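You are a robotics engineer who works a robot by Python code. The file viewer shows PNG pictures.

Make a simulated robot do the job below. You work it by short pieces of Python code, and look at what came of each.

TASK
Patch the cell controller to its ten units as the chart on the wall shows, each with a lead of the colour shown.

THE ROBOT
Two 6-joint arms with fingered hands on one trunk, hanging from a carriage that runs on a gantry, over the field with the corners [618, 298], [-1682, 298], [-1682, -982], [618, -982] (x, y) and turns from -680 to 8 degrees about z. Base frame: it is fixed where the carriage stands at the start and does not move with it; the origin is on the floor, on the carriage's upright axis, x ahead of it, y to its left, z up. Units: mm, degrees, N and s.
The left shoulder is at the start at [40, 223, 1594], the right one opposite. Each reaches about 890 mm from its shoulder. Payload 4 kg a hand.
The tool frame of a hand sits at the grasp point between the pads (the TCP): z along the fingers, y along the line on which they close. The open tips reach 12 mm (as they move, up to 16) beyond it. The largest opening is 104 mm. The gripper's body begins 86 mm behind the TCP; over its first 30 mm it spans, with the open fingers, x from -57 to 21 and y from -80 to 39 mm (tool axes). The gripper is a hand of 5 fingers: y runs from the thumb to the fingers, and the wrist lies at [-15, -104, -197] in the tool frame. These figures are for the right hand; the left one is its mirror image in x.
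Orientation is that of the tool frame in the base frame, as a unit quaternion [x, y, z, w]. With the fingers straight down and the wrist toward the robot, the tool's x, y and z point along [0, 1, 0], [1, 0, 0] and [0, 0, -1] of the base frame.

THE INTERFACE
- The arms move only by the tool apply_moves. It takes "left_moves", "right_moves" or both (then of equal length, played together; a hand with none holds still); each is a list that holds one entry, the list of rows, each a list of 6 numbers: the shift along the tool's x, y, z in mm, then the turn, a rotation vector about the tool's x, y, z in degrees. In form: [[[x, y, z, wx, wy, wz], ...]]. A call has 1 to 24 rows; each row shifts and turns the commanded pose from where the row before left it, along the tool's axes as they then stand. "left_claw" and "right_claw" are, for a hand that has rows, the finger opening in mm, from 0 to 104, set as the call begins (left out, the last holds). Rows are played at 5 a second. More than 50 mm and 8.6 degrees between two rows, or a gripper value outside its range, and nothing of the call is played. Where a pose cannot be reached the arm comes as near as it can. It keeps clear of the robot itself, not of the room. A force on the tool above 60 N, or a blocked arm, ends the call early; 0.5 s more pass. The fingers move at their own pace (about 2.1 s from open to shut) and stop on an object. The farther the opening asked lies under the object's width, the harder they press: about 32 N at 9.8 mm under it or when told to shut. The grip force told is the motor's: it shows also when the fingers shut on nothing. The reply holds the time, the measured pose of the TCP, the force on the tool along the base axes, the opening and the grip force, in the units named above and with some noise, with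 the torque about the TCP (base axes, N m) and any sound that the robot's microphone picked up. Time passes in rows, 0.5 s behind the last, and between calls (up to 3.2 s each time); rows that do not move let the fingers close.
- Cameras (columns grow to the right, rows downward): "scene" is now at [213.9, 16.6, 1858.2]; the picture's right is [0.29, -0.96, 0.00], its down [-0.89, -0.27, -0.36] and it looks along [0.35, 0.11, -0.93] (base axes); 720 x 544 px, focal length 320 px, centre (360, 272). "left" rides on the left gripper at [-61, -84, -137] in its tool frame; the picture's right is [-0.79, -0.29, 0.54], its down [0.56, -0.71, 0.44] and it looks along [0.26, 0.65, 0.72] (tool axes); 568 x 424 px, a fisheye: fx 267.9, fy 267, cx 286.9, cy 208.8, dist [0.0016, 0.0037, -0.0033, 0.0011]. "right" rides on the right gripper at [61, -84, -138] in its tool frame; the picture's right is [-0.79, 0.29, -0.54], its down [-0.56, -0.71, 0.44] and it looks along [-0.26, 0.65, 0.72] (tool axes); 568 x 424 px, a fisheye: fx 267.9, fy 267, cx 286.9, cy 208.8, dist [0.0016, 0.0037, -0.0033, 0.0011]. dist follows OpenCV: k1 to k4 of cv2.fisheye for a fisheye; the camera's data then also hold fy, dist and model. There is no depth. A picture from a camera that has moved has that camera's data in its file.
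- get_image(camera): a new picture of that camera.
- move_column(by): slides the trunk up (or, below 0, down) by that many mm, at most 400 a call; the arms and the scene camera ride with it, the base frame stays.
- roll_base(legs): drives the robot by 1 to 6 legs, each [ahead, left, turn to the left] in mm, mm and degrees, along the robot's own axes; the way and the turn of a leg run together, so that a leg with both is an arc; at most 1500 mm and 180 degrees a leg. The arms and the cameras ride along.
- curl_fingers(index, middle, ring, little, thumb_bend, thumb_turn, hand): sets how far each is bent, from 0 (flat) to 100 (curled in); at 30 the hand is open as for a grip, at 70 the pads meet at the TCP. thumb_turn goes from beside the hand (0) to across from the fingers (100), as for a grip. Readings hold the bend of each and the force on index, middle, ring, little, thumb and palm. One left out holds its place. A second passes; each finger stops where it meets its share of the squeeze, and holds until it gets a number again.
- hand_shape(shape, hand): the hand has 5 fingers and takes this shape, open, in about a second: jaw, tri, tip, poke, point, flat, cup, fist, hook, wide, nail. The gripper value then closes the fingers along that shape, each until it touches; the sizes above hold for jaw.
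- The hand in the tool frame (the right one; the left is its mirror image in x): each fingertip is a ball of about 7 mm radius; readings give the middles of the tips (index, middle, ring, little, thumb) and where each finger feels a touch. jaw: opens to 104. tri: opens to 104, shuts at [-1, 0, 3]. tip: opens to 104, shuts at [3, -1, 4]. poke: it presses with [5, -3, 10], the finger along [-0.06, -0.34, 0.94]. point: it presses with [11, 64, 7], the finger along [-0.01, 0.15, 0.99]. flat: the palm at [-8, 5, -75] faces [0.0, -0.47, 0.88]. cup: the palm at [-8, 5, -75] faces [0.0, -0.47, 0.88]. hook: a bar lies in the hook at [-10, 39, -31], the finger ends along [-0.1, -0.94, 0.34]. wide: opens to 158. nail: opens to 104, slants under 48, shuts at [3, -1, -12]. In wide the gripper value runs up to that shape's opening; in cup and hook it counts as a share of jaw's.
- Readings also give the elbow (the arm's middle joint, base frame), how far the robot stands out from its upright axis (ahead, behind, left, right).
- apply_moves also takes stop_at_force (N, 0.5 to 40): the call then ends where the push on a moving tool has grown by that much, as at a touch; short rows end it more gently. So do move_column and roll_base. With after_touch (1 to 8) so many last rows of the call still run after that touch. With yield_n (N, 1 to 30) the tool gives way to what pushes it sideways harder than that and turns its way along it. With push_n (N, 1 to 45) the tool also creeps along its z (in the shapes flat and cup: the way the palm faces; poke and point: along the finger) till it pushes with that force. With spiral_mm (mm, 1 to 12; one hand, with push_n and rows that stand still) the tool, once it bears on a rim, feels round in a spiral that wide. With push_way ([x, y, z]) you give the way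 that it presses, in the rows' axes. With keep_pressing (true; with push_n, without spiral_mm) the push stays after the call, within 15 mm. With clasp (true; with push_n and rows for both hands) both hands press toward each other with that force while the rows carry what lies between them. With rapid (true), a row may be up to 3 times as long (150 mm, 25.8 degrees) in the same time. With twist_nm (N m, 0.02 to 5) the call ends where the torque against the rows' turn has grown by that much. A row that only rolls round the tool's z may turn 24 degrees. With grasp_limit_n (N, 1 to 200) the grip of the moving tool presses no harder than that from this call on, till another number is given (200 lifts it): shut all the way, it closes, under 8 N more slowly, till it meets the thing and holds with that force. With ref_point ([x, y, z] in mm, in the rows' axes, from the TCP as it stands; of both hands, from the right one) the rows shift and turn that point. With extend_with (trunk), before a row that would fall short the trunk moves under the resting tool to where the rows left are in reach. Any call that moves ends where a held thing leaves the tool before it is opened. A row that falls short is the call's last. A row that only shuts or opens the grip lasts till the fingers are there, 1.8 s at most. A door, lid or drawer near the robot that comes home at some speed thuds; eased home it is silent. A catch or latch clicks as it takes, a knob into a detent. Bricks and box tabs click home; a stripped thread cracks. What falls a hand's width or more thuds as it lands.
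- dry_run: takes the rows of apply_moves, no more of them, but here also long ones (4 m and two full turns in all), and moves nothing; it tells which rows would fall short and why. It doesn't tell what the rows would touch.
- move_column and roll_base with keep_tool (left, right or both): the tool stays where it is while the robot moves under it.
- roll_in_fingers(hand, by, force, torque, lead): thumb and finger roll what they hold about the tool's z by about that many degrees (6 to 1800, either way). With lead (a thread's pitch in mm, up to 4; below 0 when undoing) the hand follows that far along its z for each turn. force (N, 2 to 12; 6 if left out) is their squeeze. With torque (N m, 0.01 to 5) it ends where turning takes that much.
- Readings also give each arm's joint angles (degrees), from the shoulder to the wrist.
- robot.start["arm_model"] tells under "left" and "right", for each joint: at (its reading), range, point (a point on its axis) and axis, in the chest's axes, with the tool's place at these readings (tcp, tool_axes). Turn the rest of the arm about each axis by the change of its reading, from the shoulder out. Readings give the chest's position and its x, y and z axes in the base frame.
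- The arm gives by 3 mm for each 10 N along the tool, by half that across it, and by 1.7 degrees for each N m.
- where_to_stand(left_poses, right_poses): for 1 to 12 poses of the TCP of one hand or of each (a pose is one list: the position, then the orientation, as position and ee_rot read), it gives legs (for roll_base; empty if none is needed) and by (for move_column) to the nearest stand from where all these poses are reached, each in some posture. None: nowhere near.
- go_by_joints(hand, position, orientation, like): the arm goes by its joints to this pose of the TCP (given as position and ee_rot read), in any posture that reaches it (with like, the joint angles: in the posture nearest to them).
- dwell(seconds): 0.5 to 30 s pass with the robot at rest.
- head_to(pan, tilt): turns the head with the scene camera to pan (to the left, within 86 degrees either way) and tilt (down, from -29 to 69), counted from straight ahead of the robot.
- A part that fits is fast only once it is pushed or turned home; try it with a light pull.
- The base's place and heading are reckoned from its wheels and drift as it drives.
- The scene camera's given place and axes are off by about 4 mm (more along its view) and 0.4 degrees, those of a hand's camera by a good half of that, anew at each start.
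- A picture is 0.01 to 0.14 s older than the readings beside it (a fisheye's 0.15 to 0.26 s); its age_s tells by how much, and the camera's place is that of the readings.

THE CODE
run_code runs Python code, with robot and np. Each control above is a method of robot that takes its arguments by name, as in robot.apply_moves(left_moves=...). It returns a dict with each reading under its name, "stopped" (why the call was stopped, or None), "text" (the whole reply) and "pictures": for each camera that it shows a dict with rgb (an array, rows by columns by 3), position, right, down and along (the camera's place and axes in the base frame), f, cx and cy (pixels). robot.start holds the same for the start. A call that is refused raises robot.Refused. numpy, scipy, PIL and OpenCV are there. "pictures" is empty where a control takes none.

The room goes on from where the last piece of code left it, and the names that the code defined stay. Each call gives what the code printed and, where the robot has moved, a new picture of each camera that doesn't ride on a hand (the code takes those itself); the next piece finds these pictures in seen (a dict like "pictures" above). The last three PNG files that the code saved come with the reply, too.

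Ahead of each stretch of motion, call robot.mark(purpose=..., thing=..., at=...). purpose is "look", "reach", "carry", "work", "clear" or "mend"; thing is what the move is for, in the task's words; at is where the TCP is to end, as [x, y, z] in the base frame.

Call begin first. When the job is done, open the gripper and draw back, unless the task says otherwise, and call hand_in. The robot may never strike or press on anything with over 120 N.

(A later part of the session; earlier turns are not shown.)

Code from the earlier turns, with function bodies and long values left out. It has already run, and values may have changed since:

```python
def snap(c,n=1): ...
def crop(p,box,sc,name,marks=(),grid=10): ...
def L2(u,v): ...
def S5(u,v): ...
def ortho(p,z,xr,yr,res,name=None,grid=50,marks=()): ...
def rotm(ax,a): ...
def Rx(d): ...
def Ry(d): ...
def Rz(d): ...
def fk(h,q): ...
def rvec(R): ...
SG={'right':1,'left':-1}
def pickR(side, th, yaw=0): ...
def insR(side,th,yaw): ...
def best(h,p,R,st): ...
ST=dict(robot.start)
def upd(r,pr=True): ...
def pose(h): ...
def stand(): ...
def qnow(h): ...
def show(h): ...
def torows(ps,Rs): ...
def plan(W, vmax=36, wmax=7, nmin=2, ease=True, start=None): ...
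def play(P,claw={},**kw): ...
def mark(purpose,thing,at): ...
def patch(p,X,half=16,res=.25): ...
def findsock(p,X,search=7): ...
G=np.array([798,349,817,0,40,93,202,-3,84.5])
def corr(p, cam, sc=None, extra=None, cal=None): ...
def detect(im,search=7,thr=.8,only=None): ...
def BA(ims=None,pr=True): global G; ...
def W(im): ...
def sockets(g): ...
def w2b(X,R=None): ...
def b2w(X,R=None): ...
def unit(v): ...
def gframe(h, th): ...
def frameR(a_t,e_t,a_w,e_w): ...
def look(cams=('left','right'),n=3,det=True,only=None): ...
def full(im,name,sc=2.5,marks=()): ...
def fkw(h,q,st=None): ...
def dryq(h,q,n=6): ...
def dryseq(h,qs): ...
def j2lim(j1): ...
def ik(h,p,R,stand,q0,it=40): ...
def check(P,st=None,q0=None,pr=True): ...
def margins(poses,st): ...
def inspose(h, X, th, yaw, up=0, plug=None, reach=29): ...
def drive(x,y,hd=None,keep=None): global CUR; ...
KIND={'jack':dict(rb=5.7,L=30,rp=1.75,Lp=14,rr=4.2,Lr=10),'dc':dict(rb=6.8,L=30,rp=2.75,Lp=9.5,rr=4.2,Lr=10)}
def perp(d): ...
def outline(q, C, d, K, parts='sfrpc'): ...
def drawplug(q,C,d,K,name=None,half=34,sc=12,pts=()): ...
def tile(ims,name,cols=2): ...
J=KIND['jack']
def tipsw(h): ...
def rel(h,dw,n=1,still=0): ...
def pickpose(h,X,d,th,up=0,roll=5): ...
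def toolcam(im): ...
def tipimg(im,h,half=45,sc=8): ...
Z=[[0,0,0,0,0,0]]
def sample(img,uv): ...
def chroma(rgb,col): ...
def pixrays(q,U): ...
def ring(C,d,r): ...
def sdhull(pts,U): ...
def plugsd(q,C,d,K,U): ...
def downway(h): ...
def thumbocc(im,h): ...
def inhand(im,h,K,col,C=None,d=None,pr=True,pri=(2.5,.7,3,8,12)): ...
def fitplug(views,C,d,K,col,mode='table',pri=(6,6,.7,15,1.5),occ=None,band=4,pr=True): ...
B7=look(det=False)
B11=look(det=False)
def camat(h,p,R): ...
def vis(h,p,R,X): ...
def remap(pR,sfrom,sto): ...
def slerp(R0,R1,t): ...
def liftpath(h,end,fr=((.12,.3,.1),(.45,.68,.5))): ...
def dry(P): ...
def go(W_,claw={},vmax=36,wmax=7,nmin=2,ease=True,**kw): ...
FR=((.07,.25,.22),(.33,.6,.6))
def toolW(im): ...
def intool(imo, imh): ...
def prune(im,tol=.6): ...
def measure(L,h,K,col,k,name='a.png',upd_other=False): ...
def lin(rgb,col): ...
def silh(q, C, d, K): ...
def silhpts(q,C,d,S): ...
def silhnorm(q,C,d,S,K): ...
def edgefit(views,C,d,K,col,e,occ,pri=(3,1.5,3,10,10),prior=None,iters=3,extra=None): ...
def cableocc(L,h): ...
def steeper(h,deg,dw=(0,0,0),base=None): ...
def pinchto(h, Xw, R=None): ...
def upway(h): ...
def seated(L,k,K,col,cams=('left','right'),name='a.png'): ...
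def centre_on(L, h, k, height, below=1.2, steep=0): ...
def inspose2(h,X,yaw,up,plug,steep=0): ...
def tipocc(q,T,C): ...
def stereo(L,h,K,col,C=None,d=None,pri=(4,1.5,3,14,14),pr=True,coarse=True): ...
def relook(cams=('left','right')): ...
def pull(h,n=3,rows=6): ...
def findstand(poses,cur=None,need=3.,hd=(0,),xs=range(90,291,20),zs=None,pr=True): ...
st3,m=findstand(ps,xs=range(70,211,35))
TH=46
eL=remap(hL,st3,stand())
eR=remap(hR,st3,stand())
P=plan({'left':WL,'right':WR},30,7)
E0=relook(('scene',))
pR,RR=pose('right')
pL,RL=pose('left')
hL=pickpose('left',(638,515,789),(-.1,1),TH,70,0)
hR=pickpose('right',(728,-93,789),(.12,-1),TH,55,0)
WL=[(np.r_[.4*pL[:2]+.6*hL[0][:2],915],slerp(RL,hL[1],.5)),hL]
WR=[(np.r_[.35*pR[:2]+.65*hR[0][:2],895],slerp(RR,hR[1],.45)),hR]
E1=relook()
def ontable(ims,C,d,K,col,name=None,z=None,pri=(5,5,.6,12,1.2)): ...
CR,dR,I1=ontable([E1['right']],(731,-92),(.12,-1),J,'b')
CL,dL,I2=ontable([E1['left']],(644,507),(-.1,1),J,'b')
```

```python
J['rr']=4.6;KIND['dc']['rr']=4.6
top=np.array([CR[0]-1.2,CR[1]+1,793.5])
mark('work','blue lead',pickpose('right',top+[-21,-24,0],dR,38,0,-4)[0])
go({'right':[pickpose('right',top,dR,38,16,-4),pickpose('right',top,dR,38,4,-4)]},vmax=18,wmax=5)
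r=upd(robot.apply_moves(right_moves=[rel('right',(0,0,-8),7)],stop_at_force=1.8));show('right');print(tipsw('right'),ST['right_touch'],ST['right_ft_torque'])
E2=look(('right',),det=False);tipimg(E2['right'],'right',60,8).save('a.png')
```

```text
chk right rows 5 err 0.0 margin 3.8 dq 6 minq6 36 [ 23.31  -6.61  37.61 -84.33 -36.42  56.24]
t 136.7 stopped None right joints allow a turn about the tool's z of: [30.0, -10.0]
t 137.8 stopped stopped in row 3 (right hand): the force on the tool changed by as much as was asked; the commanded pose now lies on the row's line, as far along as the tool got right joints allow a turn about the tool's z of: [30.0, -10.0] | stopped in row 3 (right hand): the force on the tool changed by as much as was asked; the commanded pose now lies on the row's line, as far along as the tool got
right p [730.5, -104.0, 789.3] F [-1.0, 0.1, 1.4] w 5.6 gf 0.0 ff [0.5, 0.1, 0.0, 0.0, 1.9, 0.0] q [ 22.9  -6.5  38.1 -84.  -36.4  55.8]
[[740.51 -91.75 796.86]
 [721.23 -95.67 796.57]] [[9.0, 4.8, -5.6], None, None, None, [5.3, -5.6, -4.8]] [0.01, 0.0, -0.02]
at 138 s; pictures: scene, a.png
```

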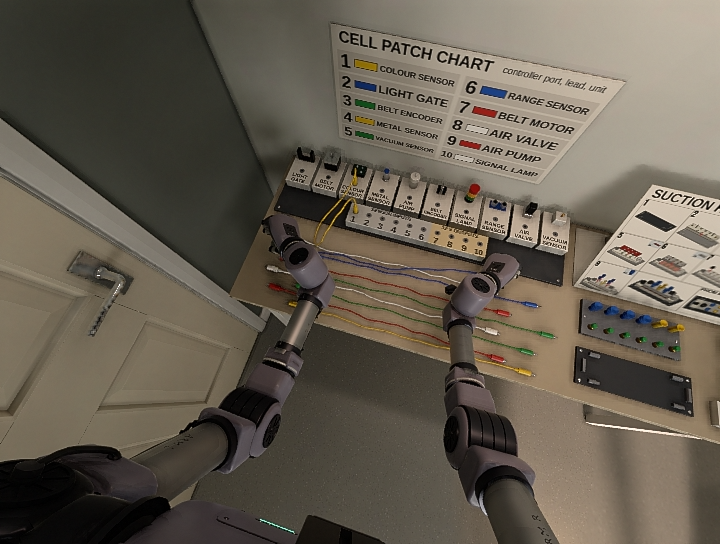

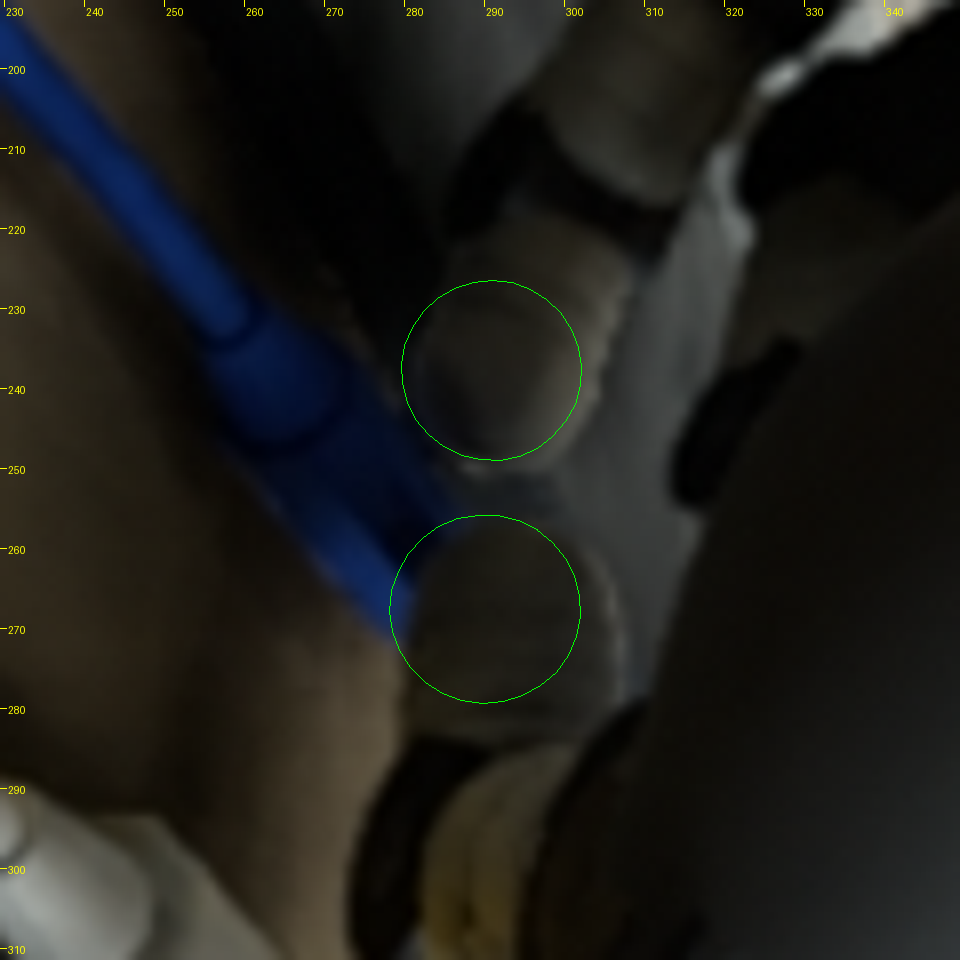

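```python
r=upd(robot.apply_moves(right_moves=[rel('right',(-22,-25,0),7)],push_n=2.5,push_way=downway('right')));show('right');print(tipsw('right'))
T=tipsw('right').mean(0)
mark('reach','blue lead',pickpose('right',(T[0],T[1],789),dR,46,0,0)[0])
go({'right':[pickpose('right',(T[0],T[1],789),dR,44,19,-1)]},claw={'right':19},nmin=4)
E3=look(det=False)
full(E3['right'],'b.png',2);full(E3['left'],'c.png',2)
CR,dR,I1=ontable([E3['right']],(T[0]+1,T[1]+3),(.0,-1),J,'b',pri=(5,8,.6,20,1.2))
CL,dL,I2=ontable([E3['left']],(645,495),(-.1,1),J,'b',pri=(5,12,.6,12,1.2))
tile(I2+I1,'a.png')
```

```text
t 139.7 stopped None right joints allow a turn about the tool's z of: [40.0, -10.0]
right p [709.8, -127.9, 789.0] F [1.2, 0.9, 2.8] w 3.5 gf 0.0 ff [3.2, 0.0, 0.1, 0.0, 0.7, 0.0] q [ 17.7  -4.9  46.6 -78.5 -35.3  50. ]
[[ 719.19 -115.57  796.53]
 [ 700.53 -119.64  796.27]]
 chk right rows 4 err 0.0 margin 6.1 dq 2 minq6 36 [ 19.08  -5.94  45.1  -82.3  -39.59  47.17]
t 140.8 stopped None right joints allow a turn about the tool's z of: [40.0, -100.0]
plug [ 707.15 -118.34  786.4 ] [ 0.23 -0.97 -0.01] rms 0.67 [40]
plug [645.24 491.17 785.51] [-0.09  1.   -0.02] rms 0.59 [42]
at 141 s; pictures: scene, b.png, c.png, a.png
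```

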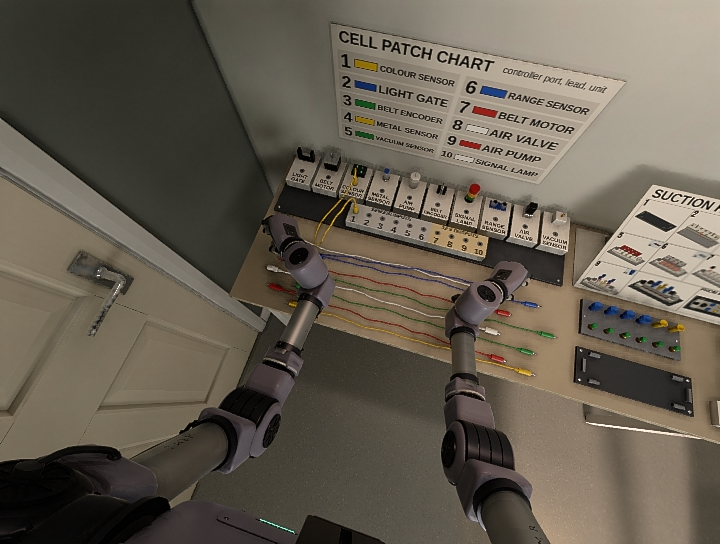

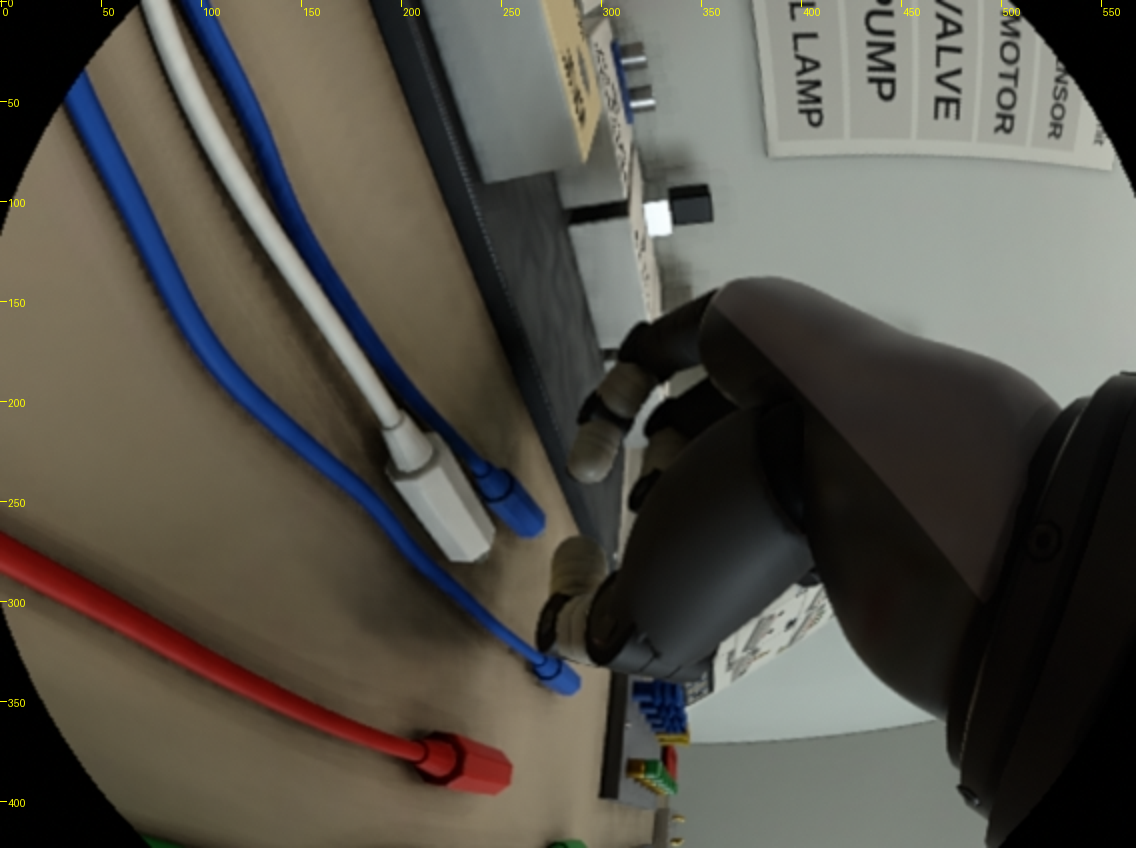

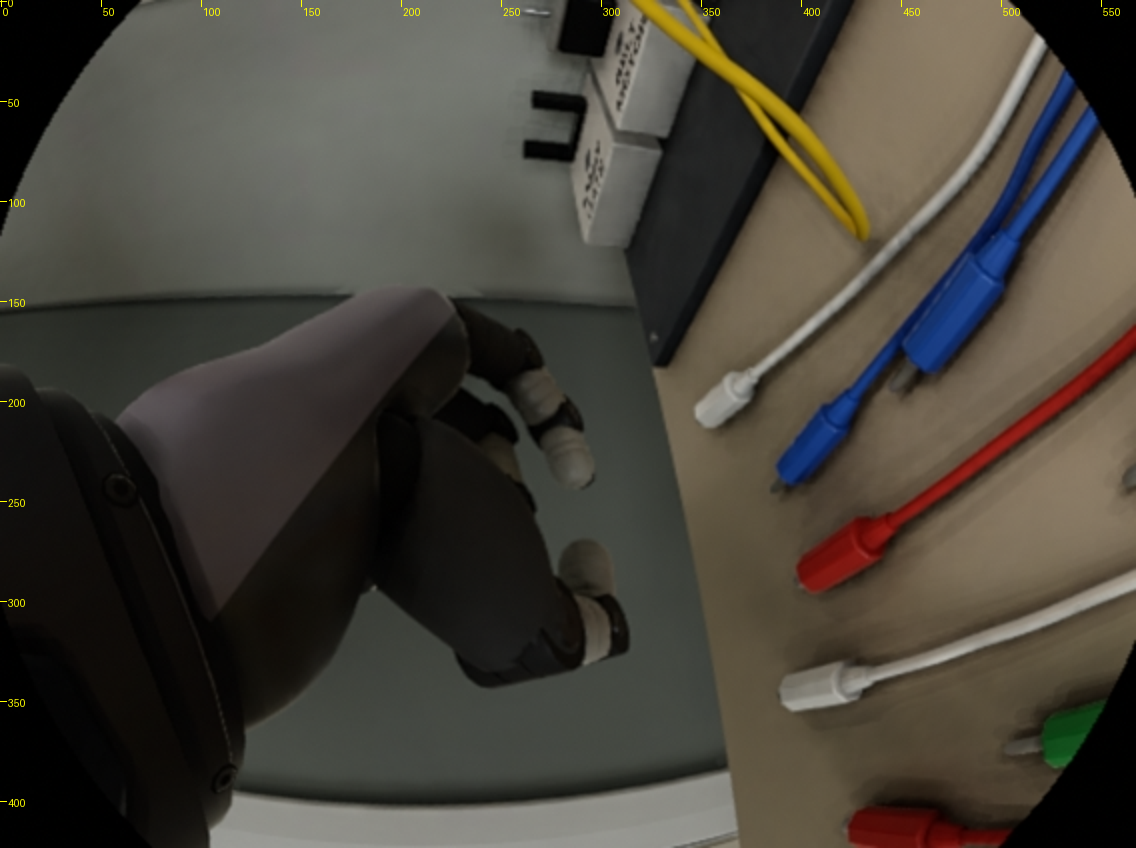

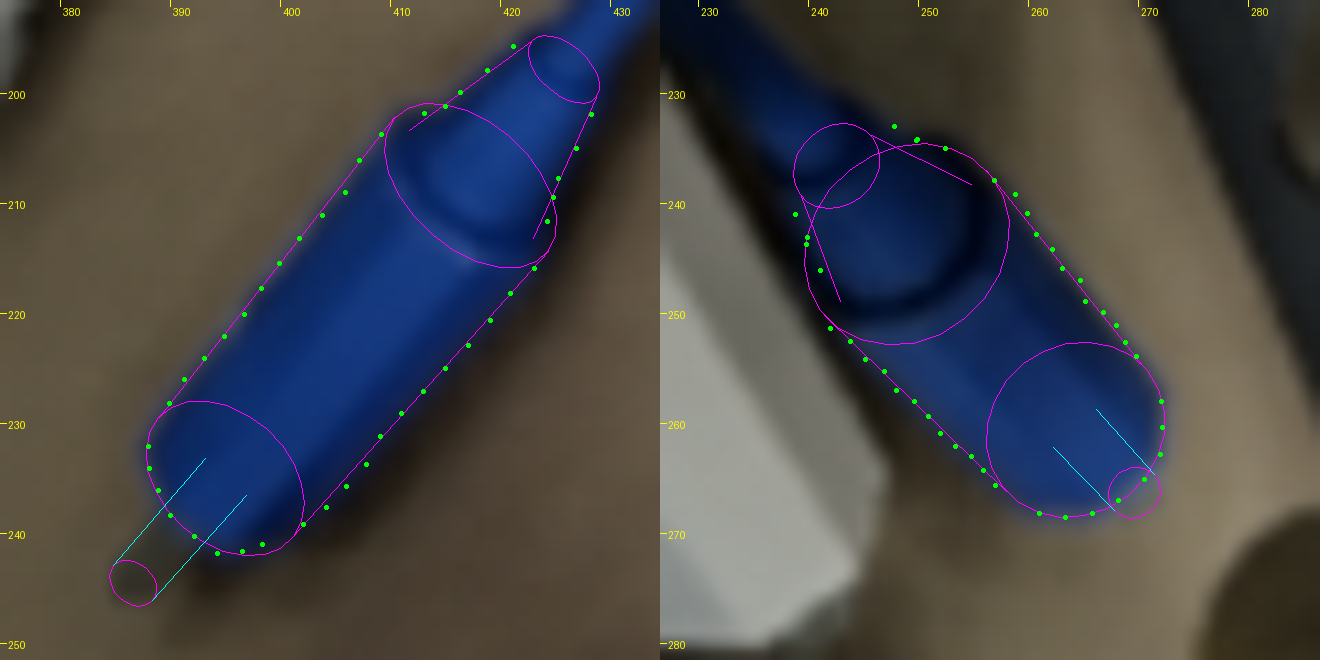

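```python
def approach(tg,back=3.5,via=16):
    W_={}
    for h,(C,d,roll) in tg.items():
        c=np.array([C[0]-back*d[0],C[1]-back*d[1],789.3]);z0=tipsw(h).mean(0)[2]-789.3
        W_[h]=[pickpose(h,c,d,TH,min(via,max(8,z0*.6)),roll),pickpose(h,c,d,TH,3,roll)]
    return W_
def grab(h,press=5):
    r=upd(robot.apply_moves(**{h+'_moves':[Z*6]},push_n=press,push_way=downway(h)),False)
    T=tipsw(h);F=ST[h+'_force'];t=ST[h+'_ft_torque'];p=pose(h)[0]
    print(h,'pressed tips z',T[:,2],'F',F,'ff',ST[h+'_finger forces'],'contact at',np.array([p[0]-1e3*t[1]/max(F[2],1),p[1]+1e3*t[0]/max(F[2],1)]),r['stopped'])
    if T[:,2].mean()>791.3: print('HIGH');return False
    r=upd(robot.apply_moves(**{h+'_moves':[Z*7],h+'_claw':0},grasp_limit_n=5,push_n=press,push_way=downway(h)),False)
    print(h,'shut tips z',tipsw(h)[:,2],'w',ST[h+'_gripper_width'],'ff',ST[h+'_finger forces'],r['stopped']);return True
def liftcheck(K,col,hs=('left','right'),dz=16):
    r=upd(robot.apply_moves(**{h+'_moves':[rel(h,(0,3*SG[h],dz),4,1)] for h in hs},**{h+'_claw':0 for h in hs},grasp_limit_n=8))
    L=look(det=False);I=[]
    for h in hs:
        show(h);C,d=inhand(L[h],h,K,col) if col!='w' else (None,None);I.append(tipimg(L[h],h,45,7))
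    tile(I,'a.png');return L
W_=approach({'left':(CL,dL,1.5),'right':(CR,dR,-.5)})
mark('reach','blue lead',W_['left'][-1][0])
go(W_,vmax=20,wmax=4)
show('left');show('right');print(tipsw('left'),tipsw('right'))
ok=[grab('left'),grab('right')]
if all(ok):
    mark('carry','blue lead',pose('right')[0]+[0,0,16]);E4=liftcheck(J,'b')
```

```text
chk left rows 6 err 0.0 margin 3.5 dq 5 minq6 50 [ 12.81  -6.71  50.98 -80.82 -50.29  47.9 ]
 chk right rows 6 err 0.0 margin 6.1 dq 3 minq6 32 [ 16.59  -4.03  44.99 -88.09 -31.61  48.92]
t 142.7 stopped None left joints allow a turn about the tool's z of: [120.0, -40.0] | right joints allow a turn about the tool's z of: [40.0, 0.0]
left p [647.1, 498.3, 788.1] F [-1.0, -1.6, 10.4] w 19.1 gf 0.0 ff [0.0, 0.0, 0.1, 0.1, 9.3, 0.0] q [ 13.1  -6.9  51.1 -80.3 -50.6  47.2]
right p [710.5, -126.3, 785.2] F [-0.4, -0.3, -0.1] w 20.4 gf 0.0 ff [0.0, 0.1, 0.0, 0.0, 0.0, 0.0] q [ 16.7  -3.9  44.8 -88.4 -31.5  49.3]
[[665.43 488.23 792.99]
 [631.6  486.15 797.33]] [[ 725.23 -111.16  791.38]
 [ 693.84 -118.71  790.84]]
left pressed tips z [796.83 797.95] F [0.3, 1.9, 6.1] ff [0.0, 0.1, 0.0, 0.0, 5.8, 0.0] contact at [611.27 479.49] None
HIGH
right pressed tips z [788.35 788.02] F [-0.6, 1.1, 5.4] ff [2.5, 0.1, 0.1, 0.1, 0.0, 0.0] contact at [ 689.63 -122.95] None
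right shut tips z [787.75 788.73] w 7.0 ff [9.7, 0.0, 0.0, 0.0, 5.0, 0.0] None
at 148 s; pictures: scene
```

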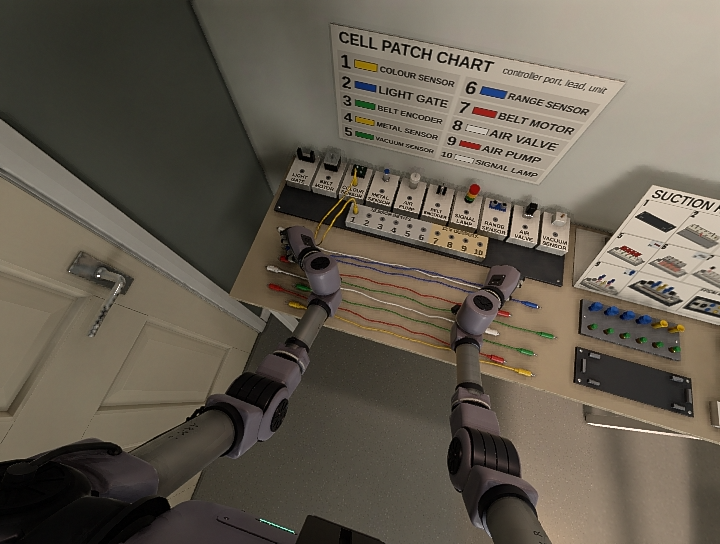

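```python
def slide(h,C,d,dxy,th=40,opening=17):
    top=np.array([C[0],C[1],796.7])
    go({h:[pickpose(h,top,d,th,4,-2)]},claw={h:4},nmin=4)
    upd(robot.apply_moves(**{h+'_moves':[Z*2+rel(h,(dxy[0],dxy[1],0),max(3,int(np.hypot(*dxy)/4.5)))]},push_n=2.5,push_way=downway(h)));show(h)
    T=tipsw(h).mean(0);print(tipsw(h))
    go({h:[pickpose(h,(T[0],T[1],789),d,TH,17,0)]},claw={h:opening},nmin=3)
    return T
mark('mend','blue lead',pose('left')[0]+[14,0,0])
T=slide('left',CL,dL,(14,-3))
E5=look(('left',),det=False)
CL,dL,I2=ontable([E5['left']],(T[0],T[1]),(.0,1),J,'b',pri=(5,6,.6,20,1.2))
tile(I2,'a.png');full(E5['left'],'b.png',2);show('right')
```

```text
chk left rows 4 err 0.0 margin 4.3 dq 2 minq6 47 [  9.79  -6.01  58.38 -74.71 -47.05  46.61]
t 149.2 stopped None left joints allow a turn about the tool's z of: [130.0, -50.0]
t 150.7 stopped None left joints allow a turn about the tool's z of: [120.0, -50.0]
left p [656.9, 499.1, 790.0] F [-1.4, 0.4, 2.1] w 4.4 gf 0.0 ff [0.3, 0.0, 0.0, 0.0, 1.3, 0.0] q [ 12.4  -5.9  53.8 -76.7 -46.7  49.6]
[[668.09 487.74 795.44]
 [647.94 488.54 797.38]]
 chk left rows 3 err 0.0 margin 4.3 dq 1 minq6 48 [ 13.77  -6.75  51.79 -80.78 -50.37  47.54]
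t 152.5 stopped None left joints allow a turn about the tool's z of: [120.0, -40.0]
plug [658.12 493.54 785.95] [ 0.03  1.   -0.02] rms 0.46 [38]
right p [711.0, -125.7, 782.0] F [-0.3, 0.7, 6.7] w 7.0 gf 5.3 ff [9.4, 0.0, 0.1, 0.0, 4.6, 0.0] q [ 17.2  -3.8  43.2 -90.1 -31.3  51.5]
at 152 s; pictures: scene, a.png, b.png
```

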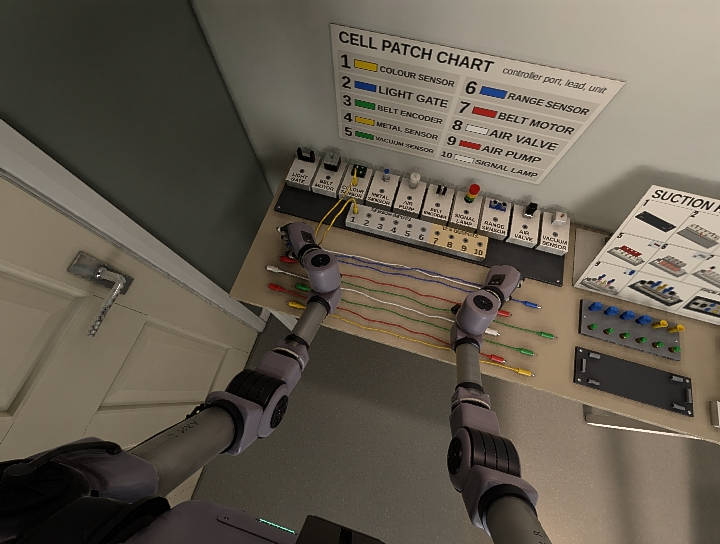

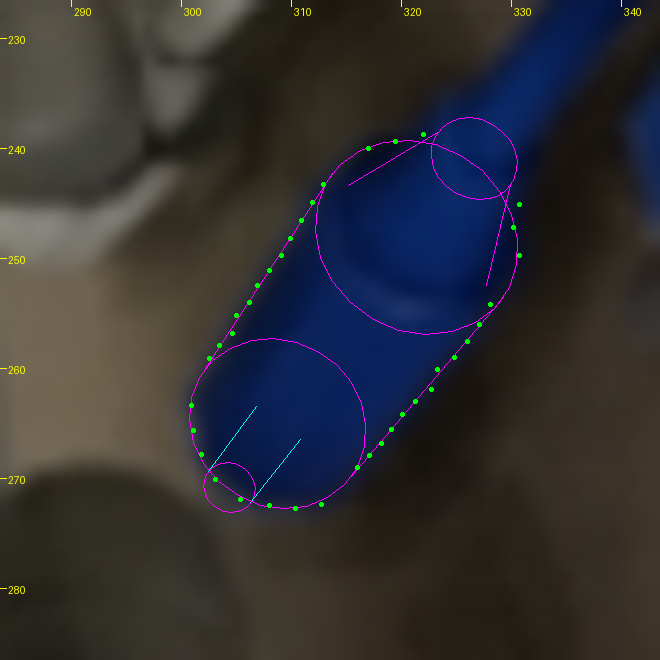

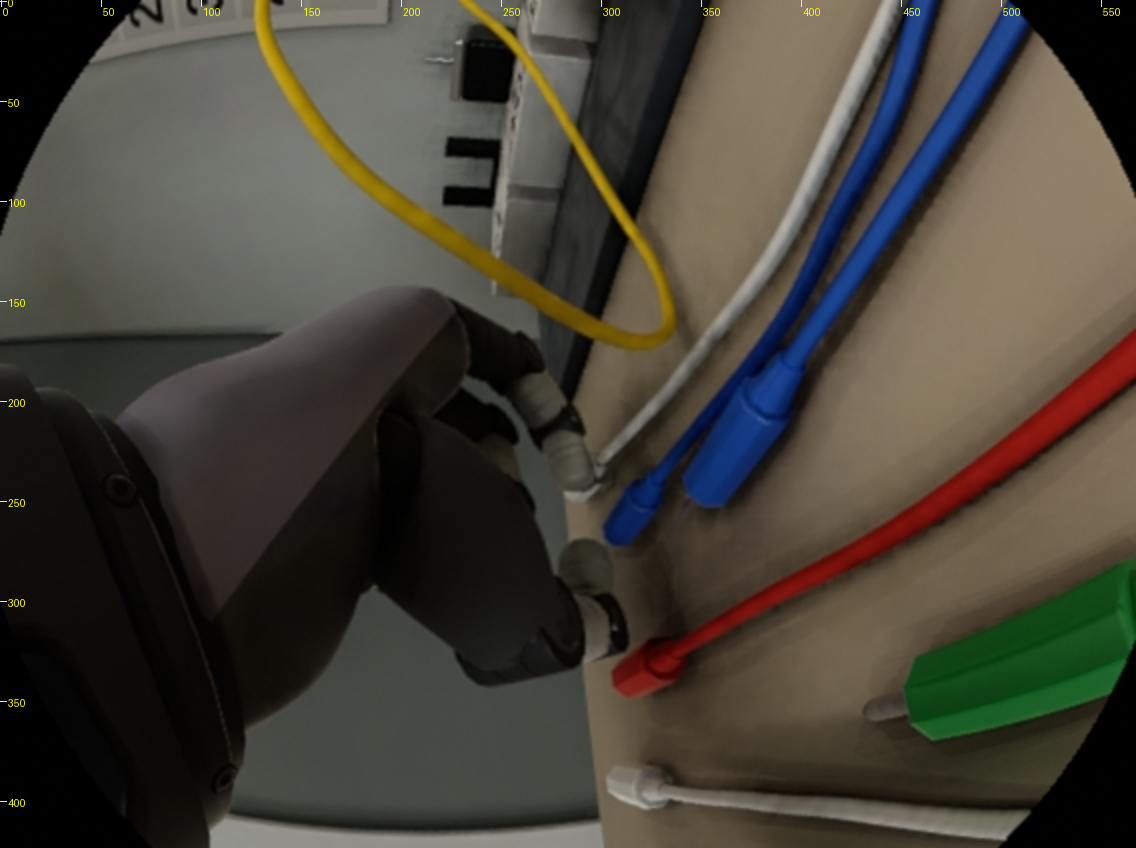

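```python
CL[1]=491.5
W_=approach({'left':(CL,dL,1)})
mark('reach','blue lead',W_['left'][-1][0])
go(W_,vmax=14,wmax=4,stop_at_force=4);show('left');print(tipsw('left'))
if grab('left'):
    mark('carry','blue lead',pose('left')[0]+[0,0,16]);E4=liftcheck(J,'b')
```

```text
chk left rows 5 err 0.0 margin 4.7 dq 3 minq6 43 [ 11.69  -5.31  52.5  -81.21 -43.31  45.52]
t 154.0 stopped None left joints allow a turn about the tool's z of: [110.0, -40.0]
left p [659.2, 499.8, 787.3] F [0.3, -0.3, 0.9] w 15.6 gf 0.1 ff [0.0, 0.0, 0.1, 0.1, 0.3, 0.1] q [ 11.9  -5.5  52.4 -81.  -43.7  45. ]
[[675.86 487.65 792.14]
 [642.55 488.88 793.44]]
left pressed tips z [786.99 787.54] F [-1.3, 1.9, 4.7] ff [2.4, 0.0, 0.0, 0.1, 0.6, 0.1] contact at [677.62 476.2 ] None
left shut tips z [787.27 789.41] w 8.4 ff [6.8, 0.0, 0.0, 0.0, 4.8, 0.0] None
t 159.3 stopped None left joints allow a turn about the tool's z of: [120.0, -50.0] | right joints allow a turn about the tool's z of: [40.0, 0.0]
left p [657.8, 496.6, 794.5] F [0.2, 0.5, 0.3] w 6.2 gf 3.6 ff [2.9, 0.0, 0.0, 0.0, 3.0, 0.0] q [ 11.4  -6.1  54.7 -79.6 -44.3  42.5]
 inhand C [-2.63 -1.83 -6.88] d [0.68 0.16 0.71] along 4.6 below tips 3.4 e off -0.6 tilt n -0.5 e 2.8
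right p [707.8, -123.4, 796.1] F [0.3, 0.3, -0.1] w 5.0 gf 3.5 ff [3.7, 0.1, 0.0, 0.0, 3.5, 0.0] q [ 15.9  -4.7  47.9 -85.4 -32.1  45. ]
 inhand C [ 1.07 -1.94 -7.08] d [-0.76  0.05  0.65] along 5.4 below tips 2.3 e off 0.8 tilt n -5.1 e -4.7
at 159 s; pictures: scene, a.png
```

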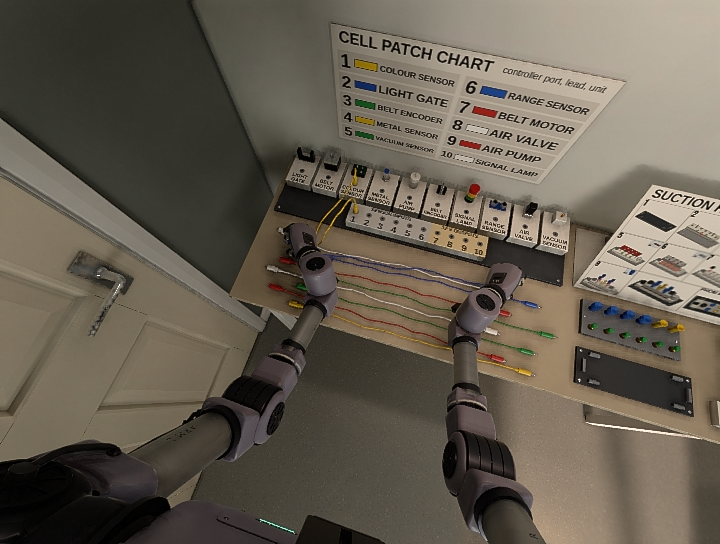

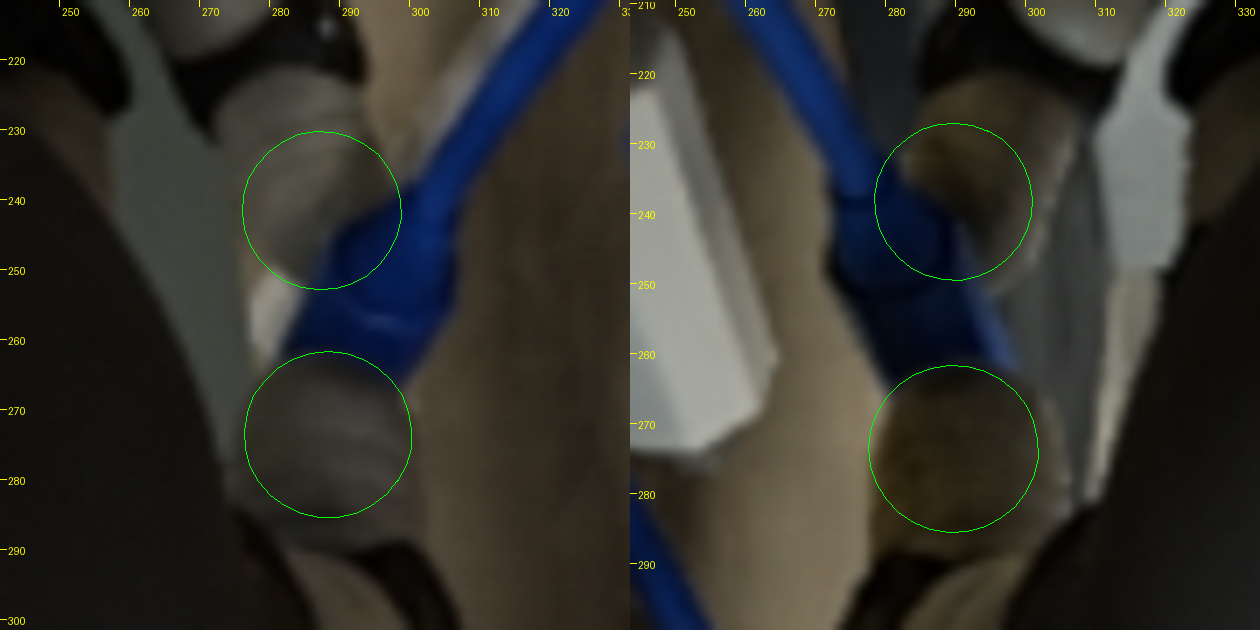

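```python
def nomplug(h,reach=33.5):
    c,a,e=gframe(h,42);return (c+reach*a,a)
def insset(h,k,yaw,ups=((40,0),(5,0),(-14,12)),plug=None):
    return [(h,*inspose2(h,sockets(G)[k],yaw,u,plug or nomplug(h),s)) for u,s in ups]
PLUG={h:nomplug(h) for h in('left','right')}
wl=inspose2('left',(755,450,888),0,0,PLUG['left'])
ps=insset('right',1,15)+insset('left',10,28)+[('left',*wl)]
st4,m=findstand(ps,hd=(0,3.5,7),xs=range(130,251,20));print(margins(ps,st4))
print(vis('left',*wl,sockets(G)[1]+[0,0,15]))
```

```text
stand [ 190.   294.  1354.7    7. ] margin 1.8 (now -16.3)
[5.25 6.25 2.01 9.53 5.61 1.8  5.75]
(74.55876106116074, array([386.75, 260.37]), np.float64(313.41467494425143))
at 159 s; pictures: none, as the robot has not moved
```

```python
st4=(205,294,stand()[2],7.)
print(margins(insset('right',1,21)+insset('left',10,28)+[('left',*wl)],st4))
X=sockets(G)
eR=remap(inspose2('right',(785,290,955),22,0,PLUG['right']),st4,stand())
eL=remap(inspose2('left',(770,490,965),5,0,PLUG['left']),st4,stand());print(eR[0],eL[0])
mark('carry','blue lead',inspose2('right',X[1],21,7,PLUG['right'])[0])
go({'right':liftpath('right',eR,FR),'left':liftpath('left',eL,FR)},vmax=28,wmax=6)
drive(st4[0],st4[1],st4[3])
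show('left');show('right')
F1=relook(('left','right','scene'))
I=[]
for h in('left','right'):
    C,d,ims=stereo(F1,h,J,'b');I+=ims;PLUG[h]=(C+29*d,d)
tile(I,'a.png');full(F1['left'],'b.png',2);full(F1['right'],'c.png',2)
```

```text
[ 6.37  7.29  2.8  11.6   8.32  5.54  5.15]
[685.82 106.61 977.05] [698.02 292.69 987.05]
 chk right rows 18 err 0.0 margin 3.9 dq 15 minq6 32 [ 21.22  -6.19  93.47  34.67 -80.68  18.76]
 chk left rows 18 err 0.0 margin 3.9 dq 11 minq6 44 [ 17.99  -2.13  99.24  30.82 -75.72  29.75]
t 163.4 stopped None left joints allow a turn about the tool's z of: [110.0, -80.0] | right joints allow a turn about the tool's z of: [30.0, -90.0]
t 165.3 stopped None 
stand [ 205.2   294.2  1353.3     7.35]
left p [770.3, 488.1, 989.9] F [-0.6, 0.5, 0.0] w 6.1 gf 4.0 ff [2.7, 0.0, 0.1, 0.1, 2.6, 0.1] q [ 18.4  -2.1  99.3  30.9 -76.1  29.8]
right p [783.8, 302.6, 977.1] F [0.7, 0.3, 0.3] w 5.4 gf 3.5 ff [3.8, 0.1, 0.1, 0.0, 3.5, 0.1] q [ 21.5  -6.2  92.9  34.5 -80.3  18.7]
[(11, [-0.06, -0.01, -0.04, 0.01, -0.02, 0.06]), (3, [0.04, 0.04, 0.06, -0.0, -0.0, -0.0]), (8, [0.05, 0.02, -0.01, -0.01, 0.01, -0.02])]
left C [-1.44 -2.32 -8.27] d [0.97 0.25 0.04] along 1.7 below 3.2 eoff -1.3 tilt n -43.5 e 3.6 sd [0.34 0.56] rms 0.78 [27, 12]
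right C [ 4.   -3.6  -9.94] d [-0.75  0.14  0.64] along 1.1 below 2.3 eoff -0.8 tilt n -6.1 e 0.6 sd [0.41 0.4 ] rms 0.83 [24, 28]
at 166 s; pictures: scene, a.png, b.png, c.png
```

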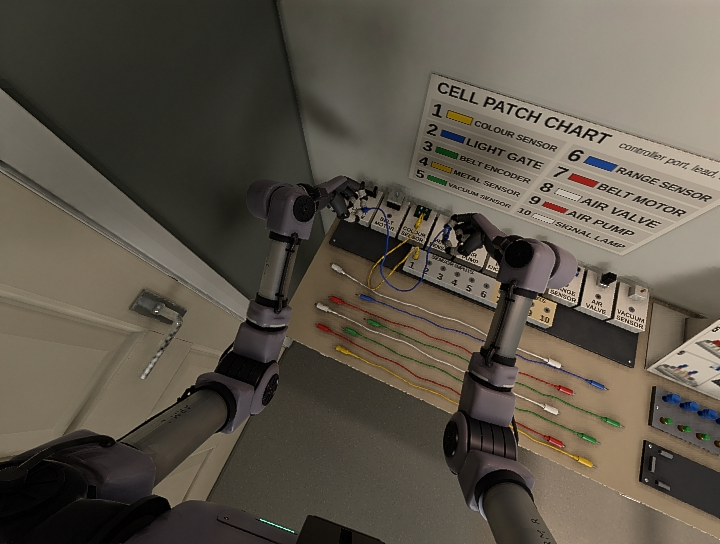

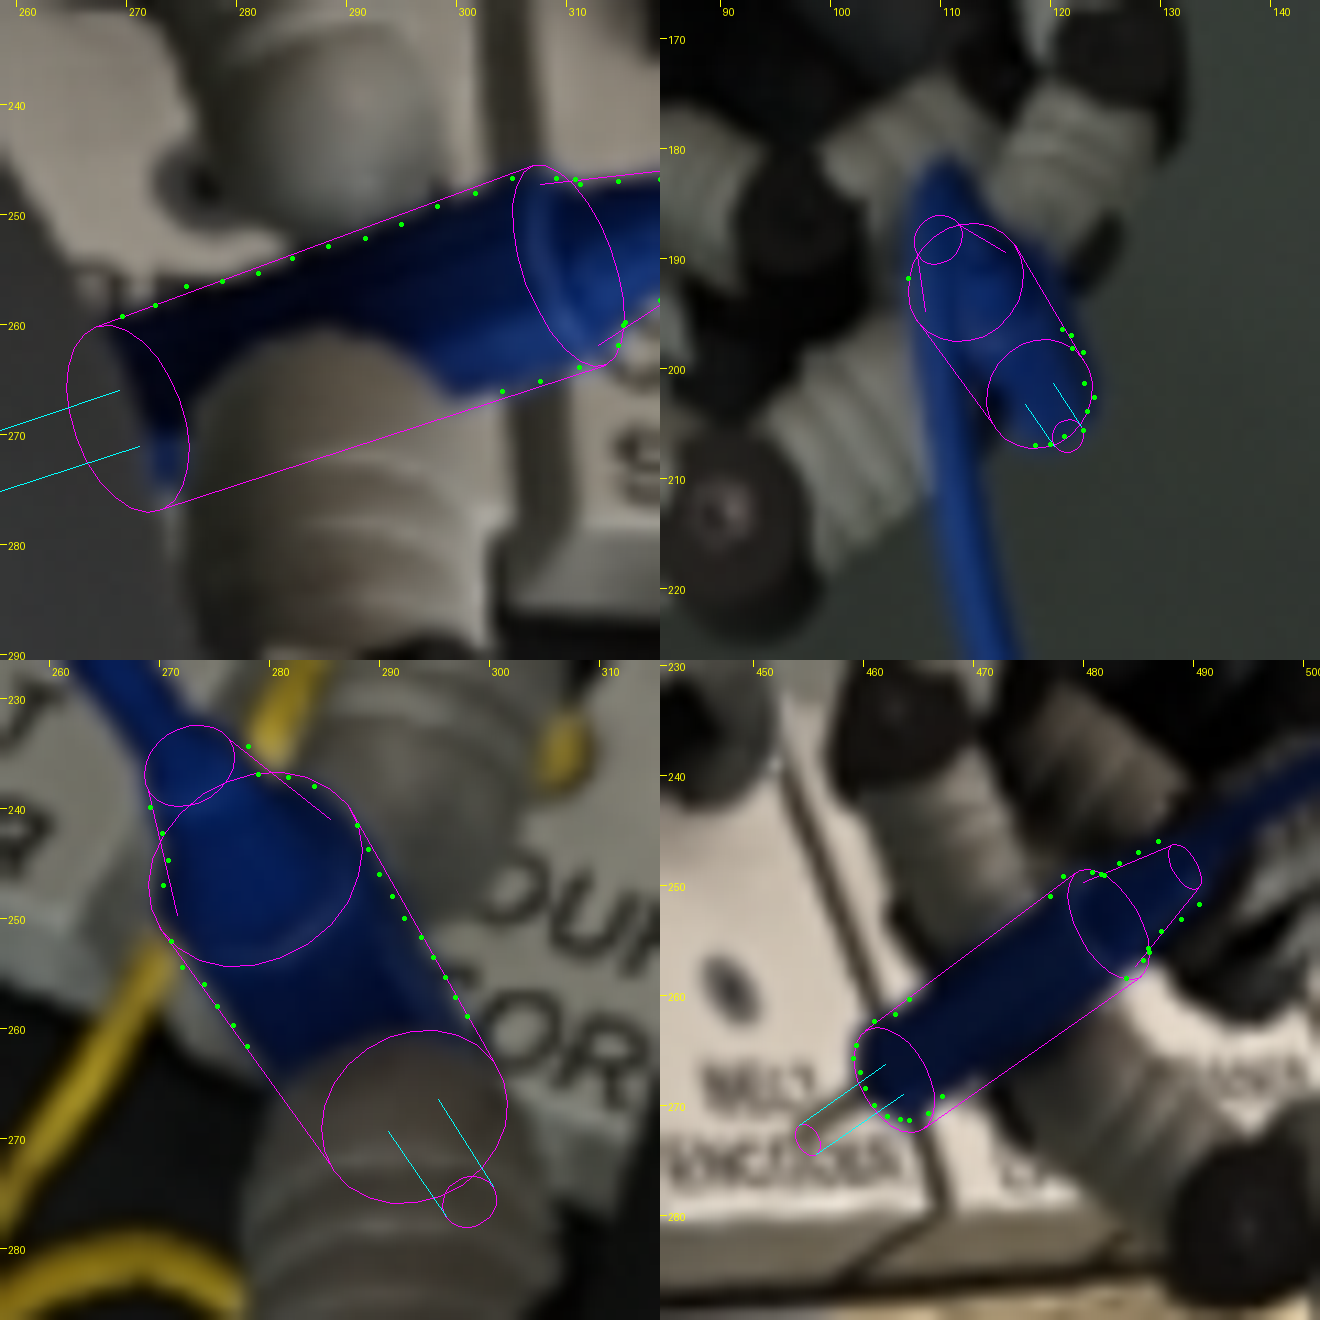

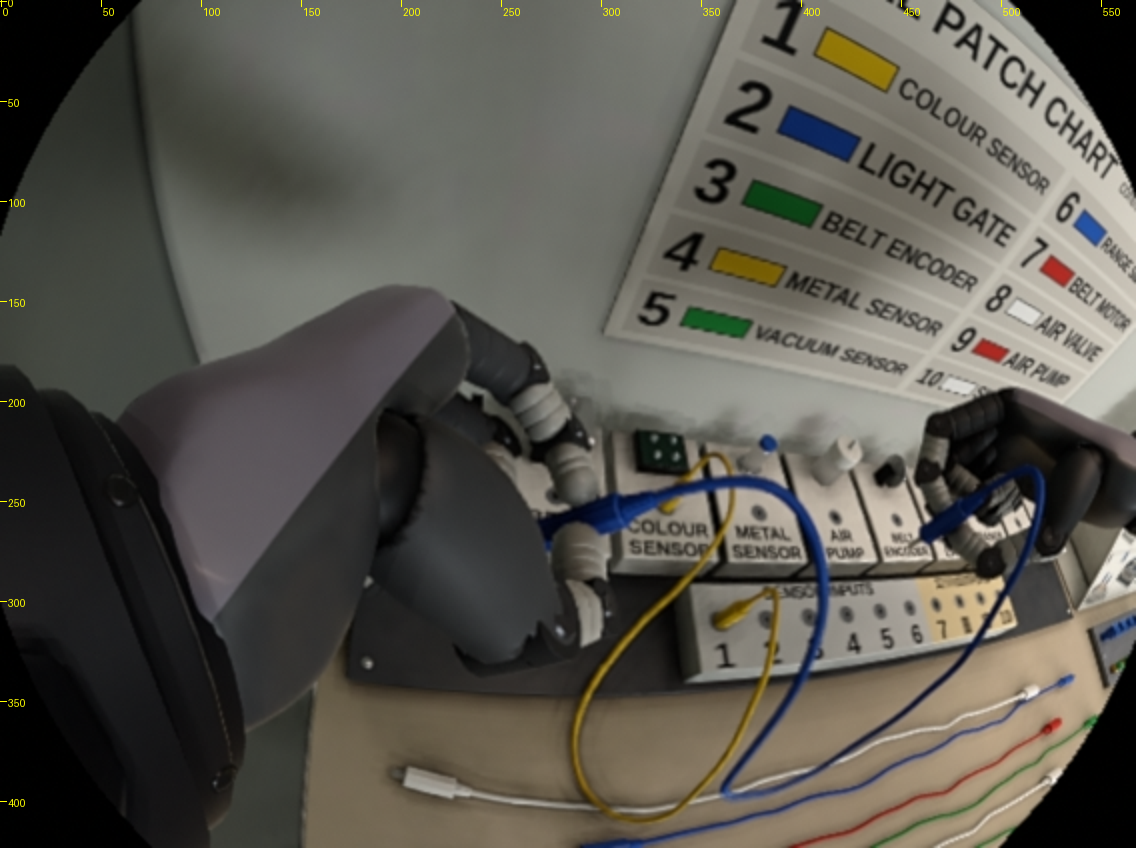

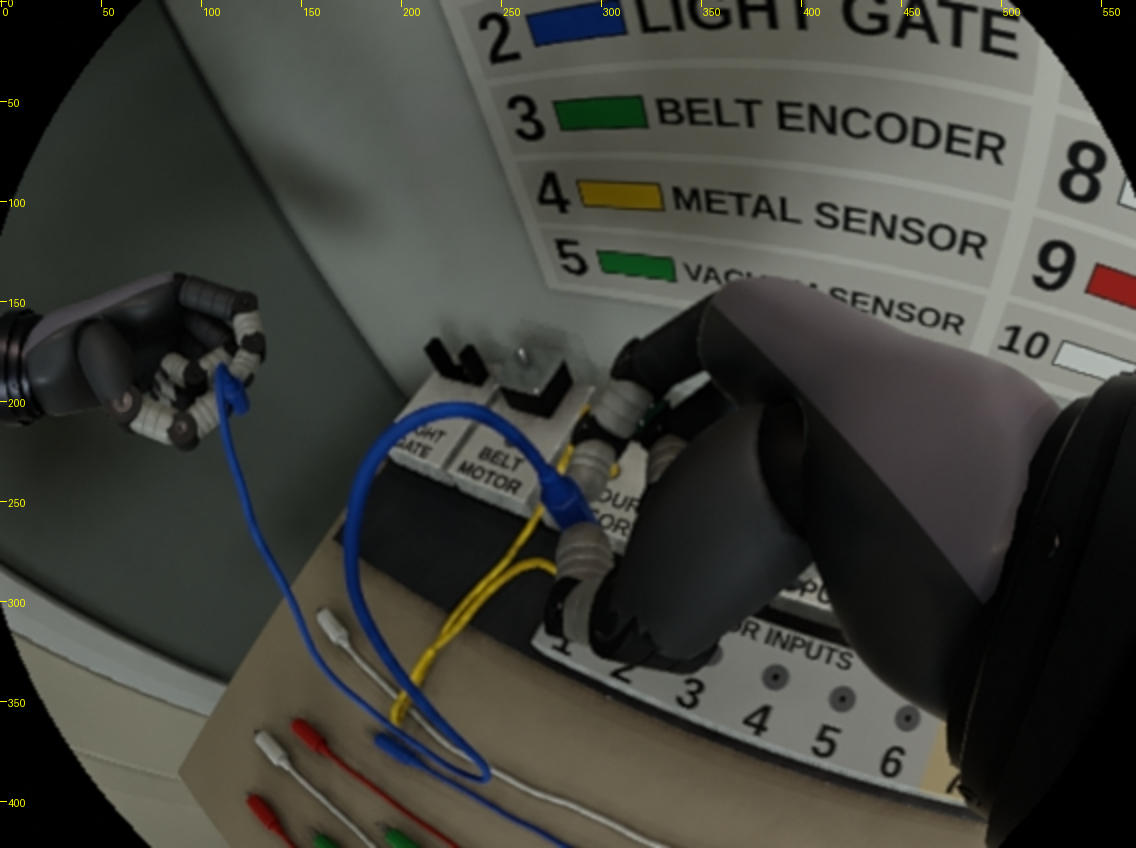

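```python
PLUG_Lpiv=PLUG['left']
wl=inspose2('left',(765,505,882),10,0,nomplug('left'));print(vis('left',*wl,X[1]+[0,0,15]))
tg=inspose2('right',X[1],21,7,PLUG['right'])
r=upd(robot.apply_moves(right_moves=[rel('right',(0,0,-6),2)],right_claw=0,grasp_limit_n=12))
pL,RL=pose('left')
go({'right':[inspose2('right',X[1]+[0,-3,0],21,35,PLUG['right']),tg],'left':[(pL+.75*(wl[0]-pL),slerp(RL,wl[1],.75)),wl]},vmax=22,wmax=4)
show('left');show('right')
F2=relook()
off,dw=measure(F2,'right',J,'b',1)
full(F2['left'],'b.png',2)
```

```text
(122.66739103303166, array([436.91, 289.6 ]), np.float64(335.0012432397171))
t 166.3 stopped None right joints allow a turn about the tool's z of: [30.0, -80.0]
 chk right rows 8 err 0.0 margin 6.9 dq 4 minq6 61 [ 23.48  -4.28  66.63  43.01 -61.1    4.51]
 chk left rows 8 err 0.0 margin 9.3 dq 2 minq6 62 [ 13.67  -1.53  90.16  31.06 -61.9   26.27]
t 168.6 stopped None left joints allow a turn about the tool's z of: [90.0, -130.0] | right joints allow a turn about the tool's z of: [90.0, -40.0]
left p [767.2, 498.2, 903.3] F [0.1, 0.3, -0.4] w 6.9 gf 3.7 ff [2.9, 0.0, 0.0, 0.0, 2.8, 0.1] q [ 13.8  -1.6  89.6  31.  -61.6  26.1]
right p [796.4, 310.7, 846.1] F [-0.5, -0.1, 0.1] w 4.6 gf 5.6 ff [4.5, 0.0, 0.1, 0.1, 4.5, 0.1] q [ 23.7  -4.3  66.2  42.8 -60.8   4.1]
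[(6, [-0.42, 0.23, 0.08, -0.02, -0.09, 0.02]), (2, [0.3, -0.3, -0.11, 0.07, 0.02, 0.01])]
right C [ 4.66 -3.87 -9.33] d [-0.75  0.18  0.63] along 0.8 below 2.7 eoff -1.5 tilt n -6.9 e 2.9 sd [0.39 0.45] rms 0.70 [23, 22]
tip-socket [3.1  1.91 6.83] lean deg [ 2.82 -0.18] | tool cam-vs-read [ 0.74 -1.57 -0.52]
at 169 s; pictures: scene, a.png, b.png
```

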